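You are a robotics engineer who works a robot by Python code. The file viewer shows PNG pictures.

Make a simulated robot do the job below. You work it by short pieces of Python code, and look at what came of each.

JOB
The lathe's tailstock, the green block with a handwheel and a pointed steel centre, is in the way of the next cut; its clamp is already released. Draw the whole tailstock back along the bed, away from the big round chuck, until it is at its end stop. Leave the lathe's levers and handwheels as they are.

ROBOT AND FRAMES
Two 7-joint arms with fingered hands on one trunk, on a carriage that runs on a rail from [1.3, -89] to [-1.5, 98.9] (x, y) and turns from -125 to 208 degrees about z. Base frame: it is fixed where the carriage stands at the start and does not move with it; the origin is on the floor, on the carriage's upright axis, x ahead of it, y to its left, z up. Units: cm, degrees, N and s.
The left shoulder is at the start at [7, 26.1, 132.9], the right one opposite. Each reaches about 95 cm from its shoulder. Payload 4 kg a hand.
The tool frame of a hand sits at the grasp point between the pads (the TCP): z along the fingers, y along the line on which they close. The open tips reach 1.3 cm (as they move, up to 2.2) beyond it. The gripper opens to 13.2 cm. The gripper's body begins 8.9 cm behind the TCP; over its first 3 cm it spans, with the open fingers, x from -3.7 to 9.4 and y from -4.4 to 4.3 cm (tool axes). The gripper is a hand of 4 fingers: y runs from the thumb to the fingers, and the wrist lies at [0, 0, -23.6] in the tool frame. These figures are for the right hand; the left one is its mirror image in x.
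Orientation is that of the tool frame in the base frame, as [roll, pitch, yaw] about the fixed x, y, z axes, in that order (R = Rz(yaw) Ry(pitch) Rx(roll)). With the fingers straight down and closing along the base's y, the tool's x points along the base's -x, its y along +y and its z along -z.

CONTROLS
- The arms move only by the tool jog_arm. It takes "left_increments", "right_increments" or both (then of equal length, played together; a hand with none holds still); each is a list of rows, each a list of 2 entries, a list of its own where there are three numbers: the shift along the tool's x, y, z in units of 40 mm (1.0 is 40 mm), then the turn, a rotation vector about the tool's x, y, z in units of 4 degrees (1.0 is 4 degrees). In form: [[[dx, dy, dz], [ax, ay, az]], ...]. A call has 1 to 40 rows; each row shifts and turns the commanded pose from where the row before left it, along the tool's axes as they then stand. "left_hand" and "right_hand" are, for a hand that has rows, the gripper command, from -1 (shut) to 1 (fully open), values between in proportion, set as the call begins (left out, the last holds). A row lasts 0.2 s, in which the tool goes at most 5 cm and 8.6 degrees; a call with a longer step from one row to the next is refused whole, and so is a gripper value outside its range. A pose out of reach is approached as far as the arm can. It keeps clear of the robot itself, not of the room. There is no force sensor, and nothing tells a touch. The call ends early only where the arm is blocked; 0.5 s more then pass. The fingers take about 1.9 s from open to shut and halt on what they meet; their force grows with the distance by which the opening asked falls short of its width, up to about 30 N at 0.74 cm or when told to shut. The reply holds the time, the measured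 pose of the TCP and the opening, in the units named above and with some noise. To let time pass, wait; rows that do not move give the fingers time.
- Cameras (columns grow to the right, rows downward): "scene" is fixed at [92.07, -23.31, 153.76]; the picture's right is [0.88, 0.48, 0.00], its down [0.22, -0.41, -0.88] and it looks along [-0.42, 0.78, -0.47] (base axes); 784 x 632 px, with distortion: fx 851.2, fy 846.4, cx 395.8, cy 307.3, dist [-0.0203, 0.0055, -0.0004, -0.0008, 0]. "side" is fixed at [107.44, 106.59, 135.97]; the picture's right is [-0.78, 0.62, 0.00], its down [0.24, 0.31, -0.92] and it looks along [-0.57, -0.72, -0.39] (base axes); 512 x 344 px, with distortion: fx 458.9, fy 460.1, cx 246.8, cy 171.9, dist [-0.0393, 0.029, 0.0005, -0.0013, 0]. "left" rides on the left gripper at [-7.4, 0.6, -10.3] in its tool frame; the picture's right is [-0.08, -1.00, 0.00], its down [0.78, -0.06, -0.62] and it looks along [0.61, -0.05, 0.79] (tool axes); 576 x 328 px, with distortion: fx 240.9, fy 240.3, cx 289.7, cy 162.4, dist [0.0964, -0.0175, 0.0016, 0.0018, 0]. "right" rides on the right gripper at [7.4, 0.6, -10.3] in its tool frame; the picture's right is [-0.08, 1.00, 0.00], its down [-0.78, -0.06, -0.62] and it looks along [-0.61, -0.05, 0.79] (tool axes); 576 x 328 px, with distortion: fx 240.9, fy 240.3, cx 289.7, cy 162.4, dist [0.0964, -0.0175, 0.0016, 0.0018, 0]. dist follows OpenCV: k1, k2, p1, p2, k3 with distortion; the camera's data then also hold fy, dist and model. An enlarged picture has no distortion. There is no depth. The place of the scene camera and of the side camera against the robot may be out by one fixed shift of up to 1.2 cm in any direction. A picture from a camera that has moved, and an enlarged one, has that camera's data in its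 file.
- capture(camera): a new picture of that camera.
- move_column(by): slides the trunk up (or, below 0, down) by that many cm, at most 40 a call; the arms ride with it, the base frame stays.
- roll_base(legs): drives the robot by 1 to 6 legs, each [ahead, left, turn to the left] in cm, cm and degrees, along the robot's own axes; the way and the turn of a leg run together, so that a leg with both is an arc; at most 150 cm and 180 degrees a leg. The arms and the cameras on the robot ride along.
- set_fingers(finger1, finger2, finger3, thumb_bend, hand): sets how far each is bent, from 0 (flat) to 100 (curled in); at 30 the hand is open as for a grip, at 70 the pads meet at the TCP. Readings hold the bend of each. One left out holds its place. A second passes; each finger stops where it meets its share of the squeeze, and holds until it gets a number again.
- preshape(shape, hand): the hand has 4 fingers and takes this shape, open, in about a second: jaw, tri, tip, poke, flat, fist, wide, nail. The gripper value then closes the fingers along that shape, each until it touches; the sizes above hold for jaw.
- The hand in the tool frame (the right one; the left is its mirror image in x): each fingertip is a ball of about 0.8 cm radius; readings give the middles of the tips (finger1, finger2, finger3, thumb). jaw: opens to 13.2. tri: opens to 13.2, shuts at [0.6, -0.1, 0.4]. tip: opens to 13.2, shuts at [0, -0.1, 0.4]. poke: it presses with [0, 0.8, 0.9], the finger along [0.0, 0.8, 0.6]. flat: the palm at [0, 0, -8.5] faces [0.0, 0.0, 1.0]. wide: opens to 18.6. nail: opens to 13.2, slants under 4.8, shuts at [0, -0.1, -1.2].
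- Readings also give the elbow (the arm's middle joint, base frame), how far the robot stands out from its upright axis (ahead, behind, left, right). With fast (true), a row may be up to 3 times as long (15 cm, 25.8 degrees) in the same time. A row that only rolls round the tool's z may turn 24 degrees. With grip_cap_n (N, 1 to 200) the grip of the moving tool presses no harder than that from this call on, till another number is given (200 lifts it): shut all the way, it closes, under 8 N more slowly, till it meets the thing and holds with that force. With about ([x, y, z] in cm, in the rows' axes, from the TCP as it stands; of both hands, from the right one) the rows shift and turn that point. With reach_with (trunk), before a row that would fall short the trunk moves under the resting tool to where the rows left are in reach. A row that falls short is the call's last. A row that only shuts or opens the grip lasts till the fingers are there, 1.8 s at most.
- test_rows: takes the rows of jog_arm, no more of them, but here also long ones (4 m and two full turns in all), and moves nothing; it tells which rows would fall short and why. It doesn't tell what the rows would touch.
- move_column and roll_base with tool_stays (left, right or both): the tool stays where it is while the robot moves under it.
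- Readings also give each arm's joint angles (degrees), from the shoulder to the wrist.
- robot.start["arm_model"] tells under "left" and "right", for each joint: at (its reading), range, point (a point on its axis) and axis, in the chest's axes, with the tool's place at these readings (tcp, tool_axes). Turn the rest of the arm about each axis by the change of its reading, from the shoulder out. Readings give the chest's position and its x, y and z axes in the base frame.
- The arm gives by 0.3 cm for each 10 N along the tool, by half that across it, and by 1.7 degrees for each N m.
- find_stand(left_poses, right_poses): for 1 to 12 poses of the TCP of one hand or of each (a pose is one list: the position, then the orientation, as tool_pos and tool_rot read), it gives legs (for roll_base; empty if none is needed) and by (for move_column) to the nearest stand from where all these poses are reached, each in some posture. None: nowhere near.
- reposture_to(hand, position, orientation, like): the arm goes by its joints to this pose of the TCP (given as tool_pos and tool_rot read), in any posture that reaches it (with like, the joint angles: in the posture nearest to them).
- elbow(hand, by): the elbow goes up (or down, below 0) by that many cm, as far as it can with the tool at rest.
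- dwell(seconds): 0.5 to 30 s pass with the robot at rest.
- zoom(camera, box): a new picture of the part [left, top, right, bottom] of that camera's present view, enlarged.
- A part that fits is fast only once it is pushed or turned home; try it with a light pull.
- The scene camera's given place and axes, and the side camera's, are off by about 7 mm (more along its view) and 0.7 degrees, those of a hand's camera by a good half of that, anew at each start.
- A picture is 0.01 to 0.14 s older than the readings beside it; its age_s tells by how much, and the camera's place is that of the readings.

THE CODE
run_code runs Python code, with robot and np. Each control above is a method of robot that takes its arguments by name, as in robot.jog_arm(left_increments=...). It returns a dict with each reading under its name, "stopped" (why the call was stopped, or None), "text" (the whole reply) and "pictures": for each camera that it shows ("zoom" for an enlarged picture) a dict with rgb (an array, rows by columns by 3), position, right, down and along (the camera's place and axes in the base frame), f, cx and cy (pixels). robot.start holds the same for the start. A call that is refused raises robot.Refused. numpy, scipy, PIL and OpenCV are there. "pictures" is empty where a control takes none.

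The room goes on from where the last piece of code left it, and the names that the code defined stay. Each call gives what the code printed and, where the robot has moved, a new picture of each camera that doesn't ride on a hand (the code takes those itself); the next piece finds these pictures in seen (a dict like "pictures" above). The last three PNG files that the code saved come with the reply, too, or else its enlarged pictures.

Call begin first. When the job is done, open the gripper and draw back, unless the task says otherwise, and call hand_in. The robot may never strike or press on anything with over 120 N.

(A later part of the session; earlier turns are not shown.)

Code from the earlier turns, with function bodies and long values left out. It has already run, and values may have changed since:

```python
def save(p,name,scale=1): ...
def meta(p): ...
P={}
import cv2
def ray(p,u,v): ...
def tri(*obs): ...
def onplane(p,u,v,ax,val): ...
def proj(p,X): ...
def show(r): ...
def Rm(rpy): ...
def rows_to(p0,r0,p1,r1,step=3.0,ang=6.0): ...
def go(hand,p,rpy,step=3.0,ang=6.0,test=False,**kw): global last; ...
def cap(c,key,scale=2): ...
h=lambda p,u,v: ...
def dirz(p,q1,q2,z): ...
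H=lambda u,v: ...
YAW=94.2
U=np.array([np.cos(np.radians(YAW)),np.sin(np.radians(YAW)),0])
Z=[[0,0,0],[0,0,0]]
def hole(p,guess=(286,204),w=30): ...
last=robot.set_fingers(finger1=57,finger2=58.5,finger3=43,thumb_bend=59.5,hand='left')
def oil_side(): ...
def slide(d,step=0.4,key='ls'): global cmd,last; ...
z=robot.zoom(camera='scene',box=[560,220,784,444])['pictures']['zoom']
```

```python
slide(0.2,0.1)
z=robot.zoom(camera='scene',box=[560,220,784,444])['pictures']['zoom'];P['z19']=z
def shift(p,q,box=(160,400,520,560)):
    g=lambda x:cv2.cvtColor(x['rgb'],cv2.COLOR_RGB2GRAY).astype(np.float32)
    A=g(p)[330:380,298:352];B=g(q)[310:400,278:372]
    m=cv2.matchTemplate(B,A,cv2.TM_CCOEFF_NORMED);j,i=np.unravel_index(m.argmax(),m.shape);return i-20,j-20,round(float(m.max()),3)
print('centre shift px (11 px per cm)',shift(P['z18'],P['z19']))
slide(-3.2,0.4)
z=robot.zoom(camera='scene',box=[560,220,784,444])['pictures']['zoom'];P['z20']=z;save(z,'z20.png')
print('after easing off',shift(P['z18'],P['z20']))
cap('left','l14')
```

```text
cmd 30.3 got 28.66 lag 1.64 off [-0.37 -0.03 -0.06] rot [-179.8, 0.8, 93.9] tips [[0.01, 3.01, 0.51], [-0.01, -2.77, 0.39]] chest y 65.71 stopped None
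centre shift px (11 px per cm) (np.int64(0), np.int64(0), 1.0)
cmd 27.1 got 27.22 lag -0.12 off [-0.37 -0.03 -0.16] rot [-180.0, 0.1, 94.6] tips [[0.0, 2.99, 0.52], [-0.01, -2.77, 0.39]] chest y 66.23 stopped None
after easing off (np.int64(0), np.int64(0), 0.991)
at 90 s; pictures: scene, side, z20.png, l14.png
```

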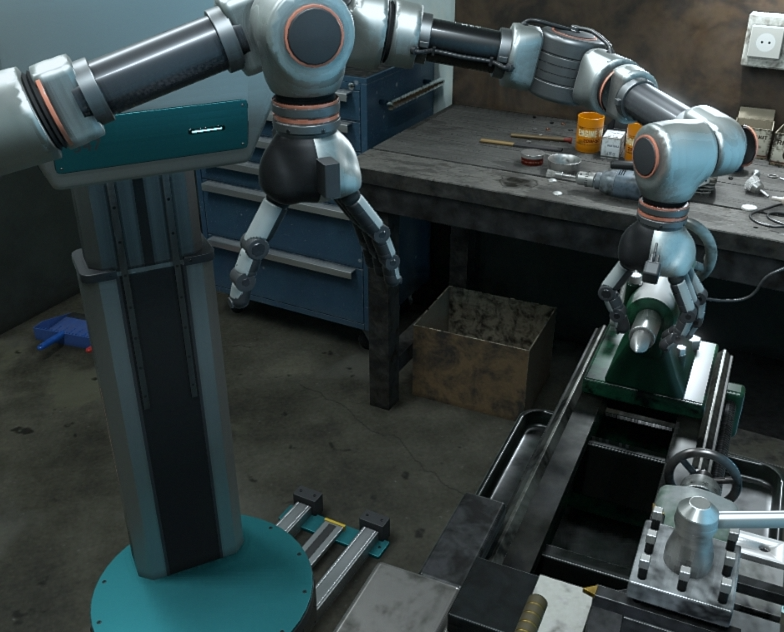

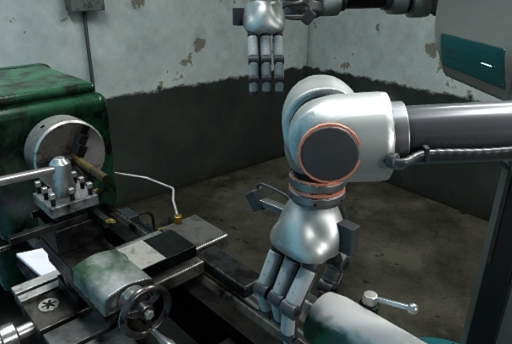

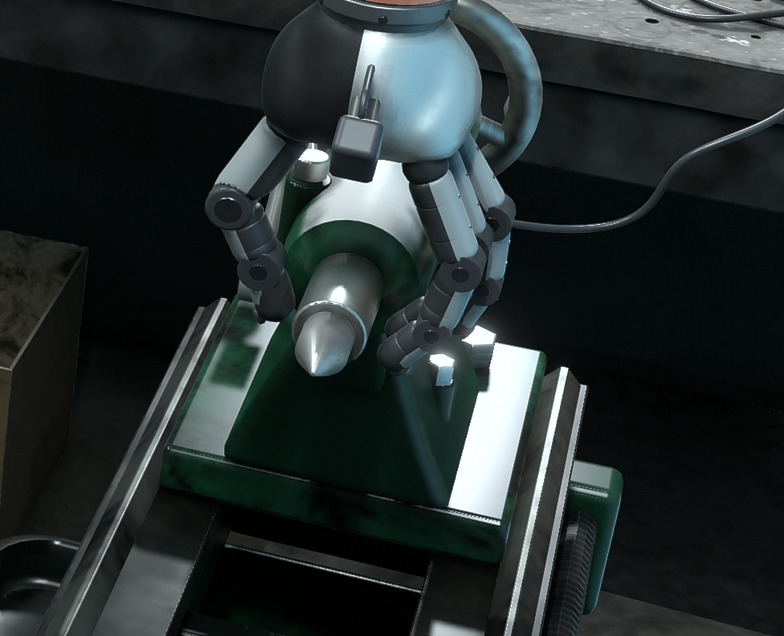

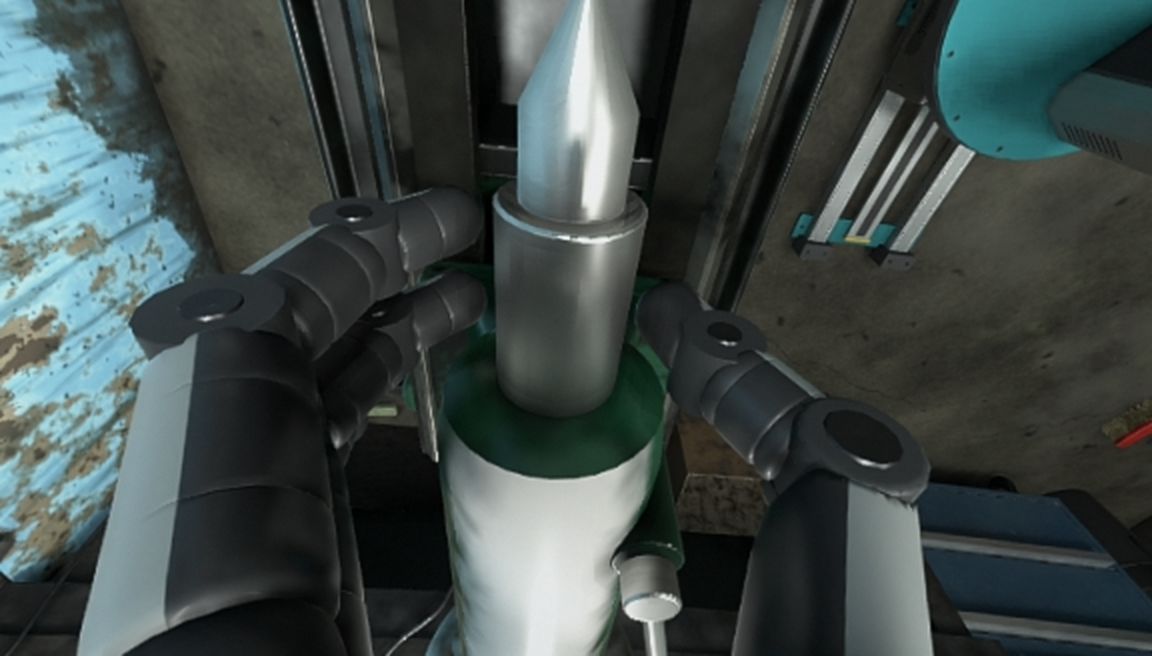

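```python
last=robot.jog_arm(left_increments=[Z]*5,left_hand=1); print(last['left_opening'],last['left_fingertips'])
T=np.array(last['left_tool_pos'])
go('left',[T[0],T[1],119.8],[180,0,YAW],step=2)
v=np.array([74.21,69.67,119.81])+27.2*U
go('left',v,[180,0,96])
z=robot.zoom(camera='left',box=[200,0,380,200])['pictures']['zoom'];P['l15z']=z;save(z,'l15z.png',2)
z=robot.zoom(camera='scene',box=[560,200,784,424])['pictures']['zoom'];P['z21']=z;save(z,'z21.png')
```

```text
13.15 [[-2.33, 7.35, 0.54], [0.02, 7.39, 0.51], [2.36, 7.4, 0.55], [-0.03, -7.61, 0.3]]
stopped None [73.41, 76.67, 119.95] [-180.0, -0.1, 94.0] 13.15 [83.5, 65.5, -61.9, 76.1, -98.4, 110.8, -132.7]
stopped None [72.55, 96.91, 120.13] [-179.9, -0.1, 96.3] 13.15 [78.7, 87.5, -59.8, 75.5, -95.5, 108.3, -152.0]
at 96 s; pictures: scene, side, l15z.png, z21.png
```

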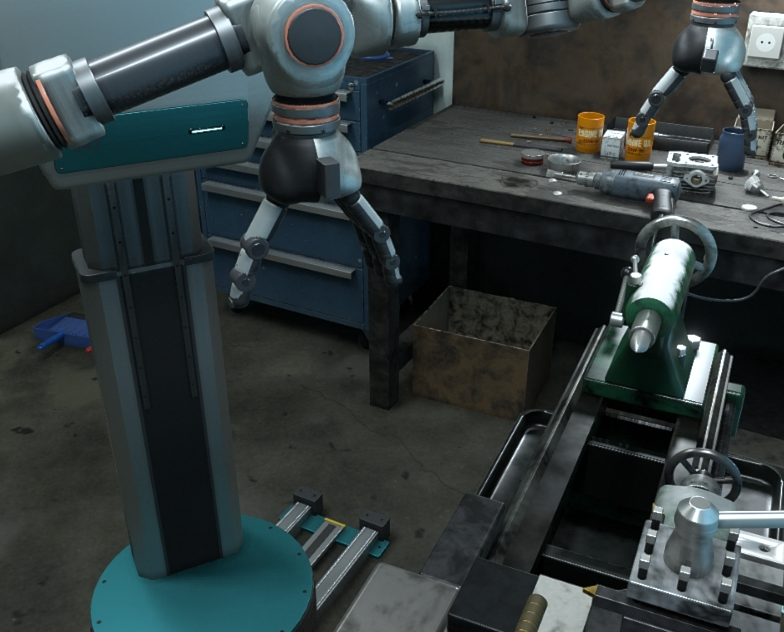

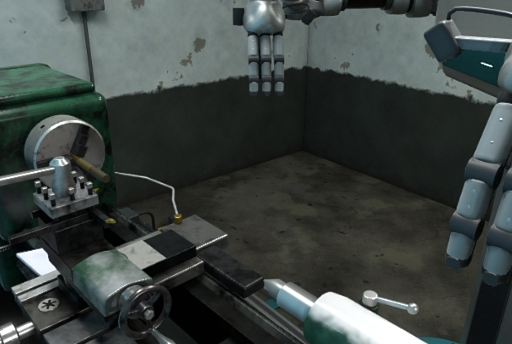

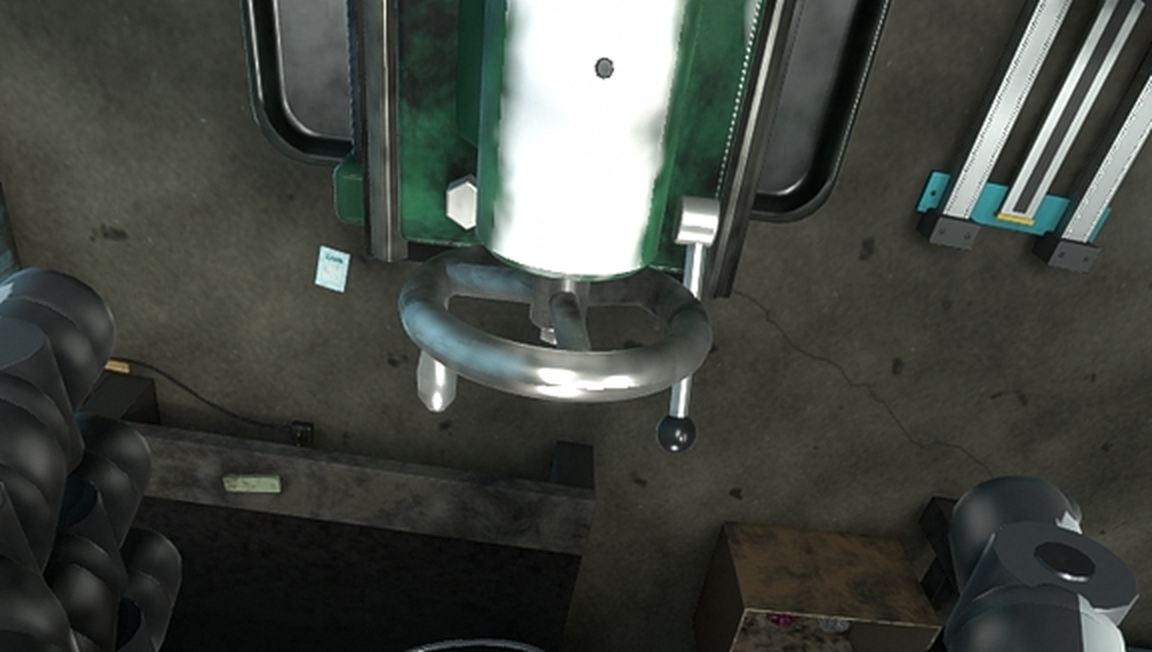

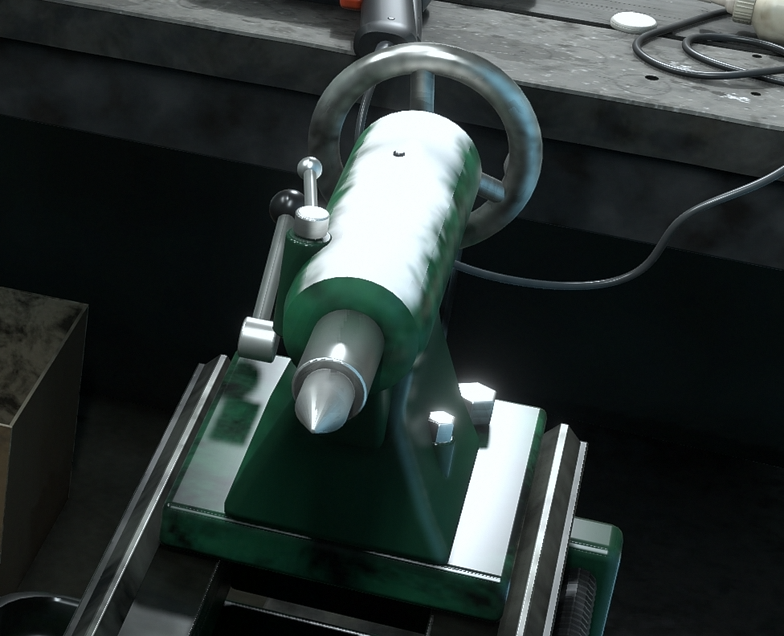

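```python
go('left',[55,85,122],[180,0,135])
z=robot.zoom(camera='scene',box=[560,220,784,444])['pictures']['zoom'];P['z22']=z;save(z,'z22.png')
print('shift since the stop',shift(P['z18'],P['z22']))
print('travel',(onplane(P['z21'],398,153,2,103.44)-onplane(P['z0'],422,168,2,103.44))@U)
```

```text
stopped None [54.75, 84.72, 121.45] [179.6, 0.1, 134.7] 13.15 [76.4, 92.4, -55.9, 116.2, -80.4, 108.1, -75.1]
shift since the stop (np.int64(0), np.int64(0), 0.995)
travel 26.999760974082257
at 99 s; pictures: scene, side, z22.png
```

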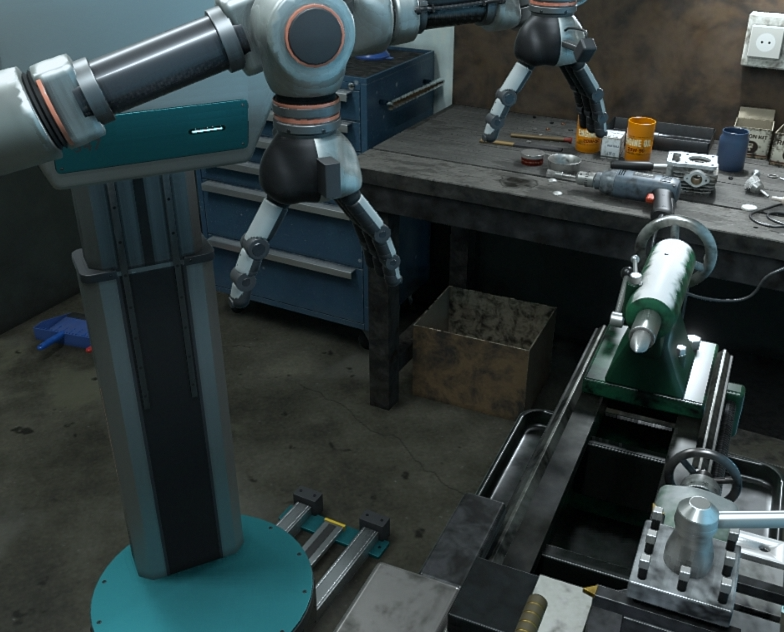

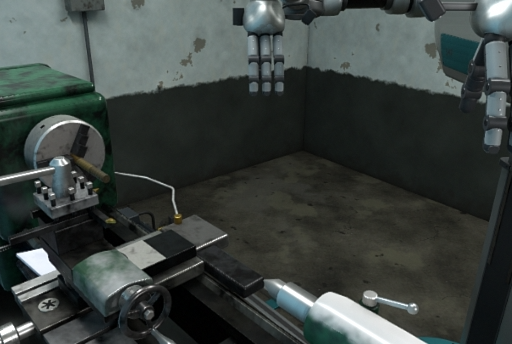

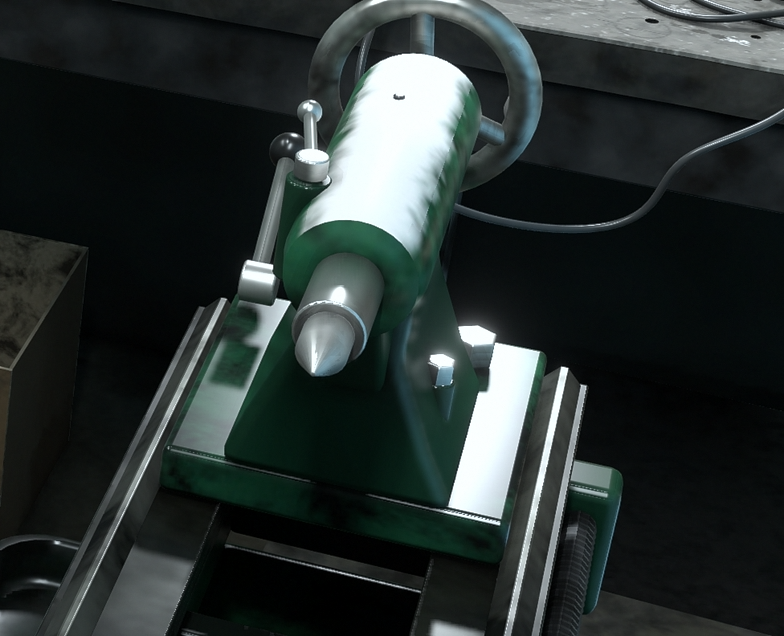

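Request:
hand_in()

```text
Handed in.
```

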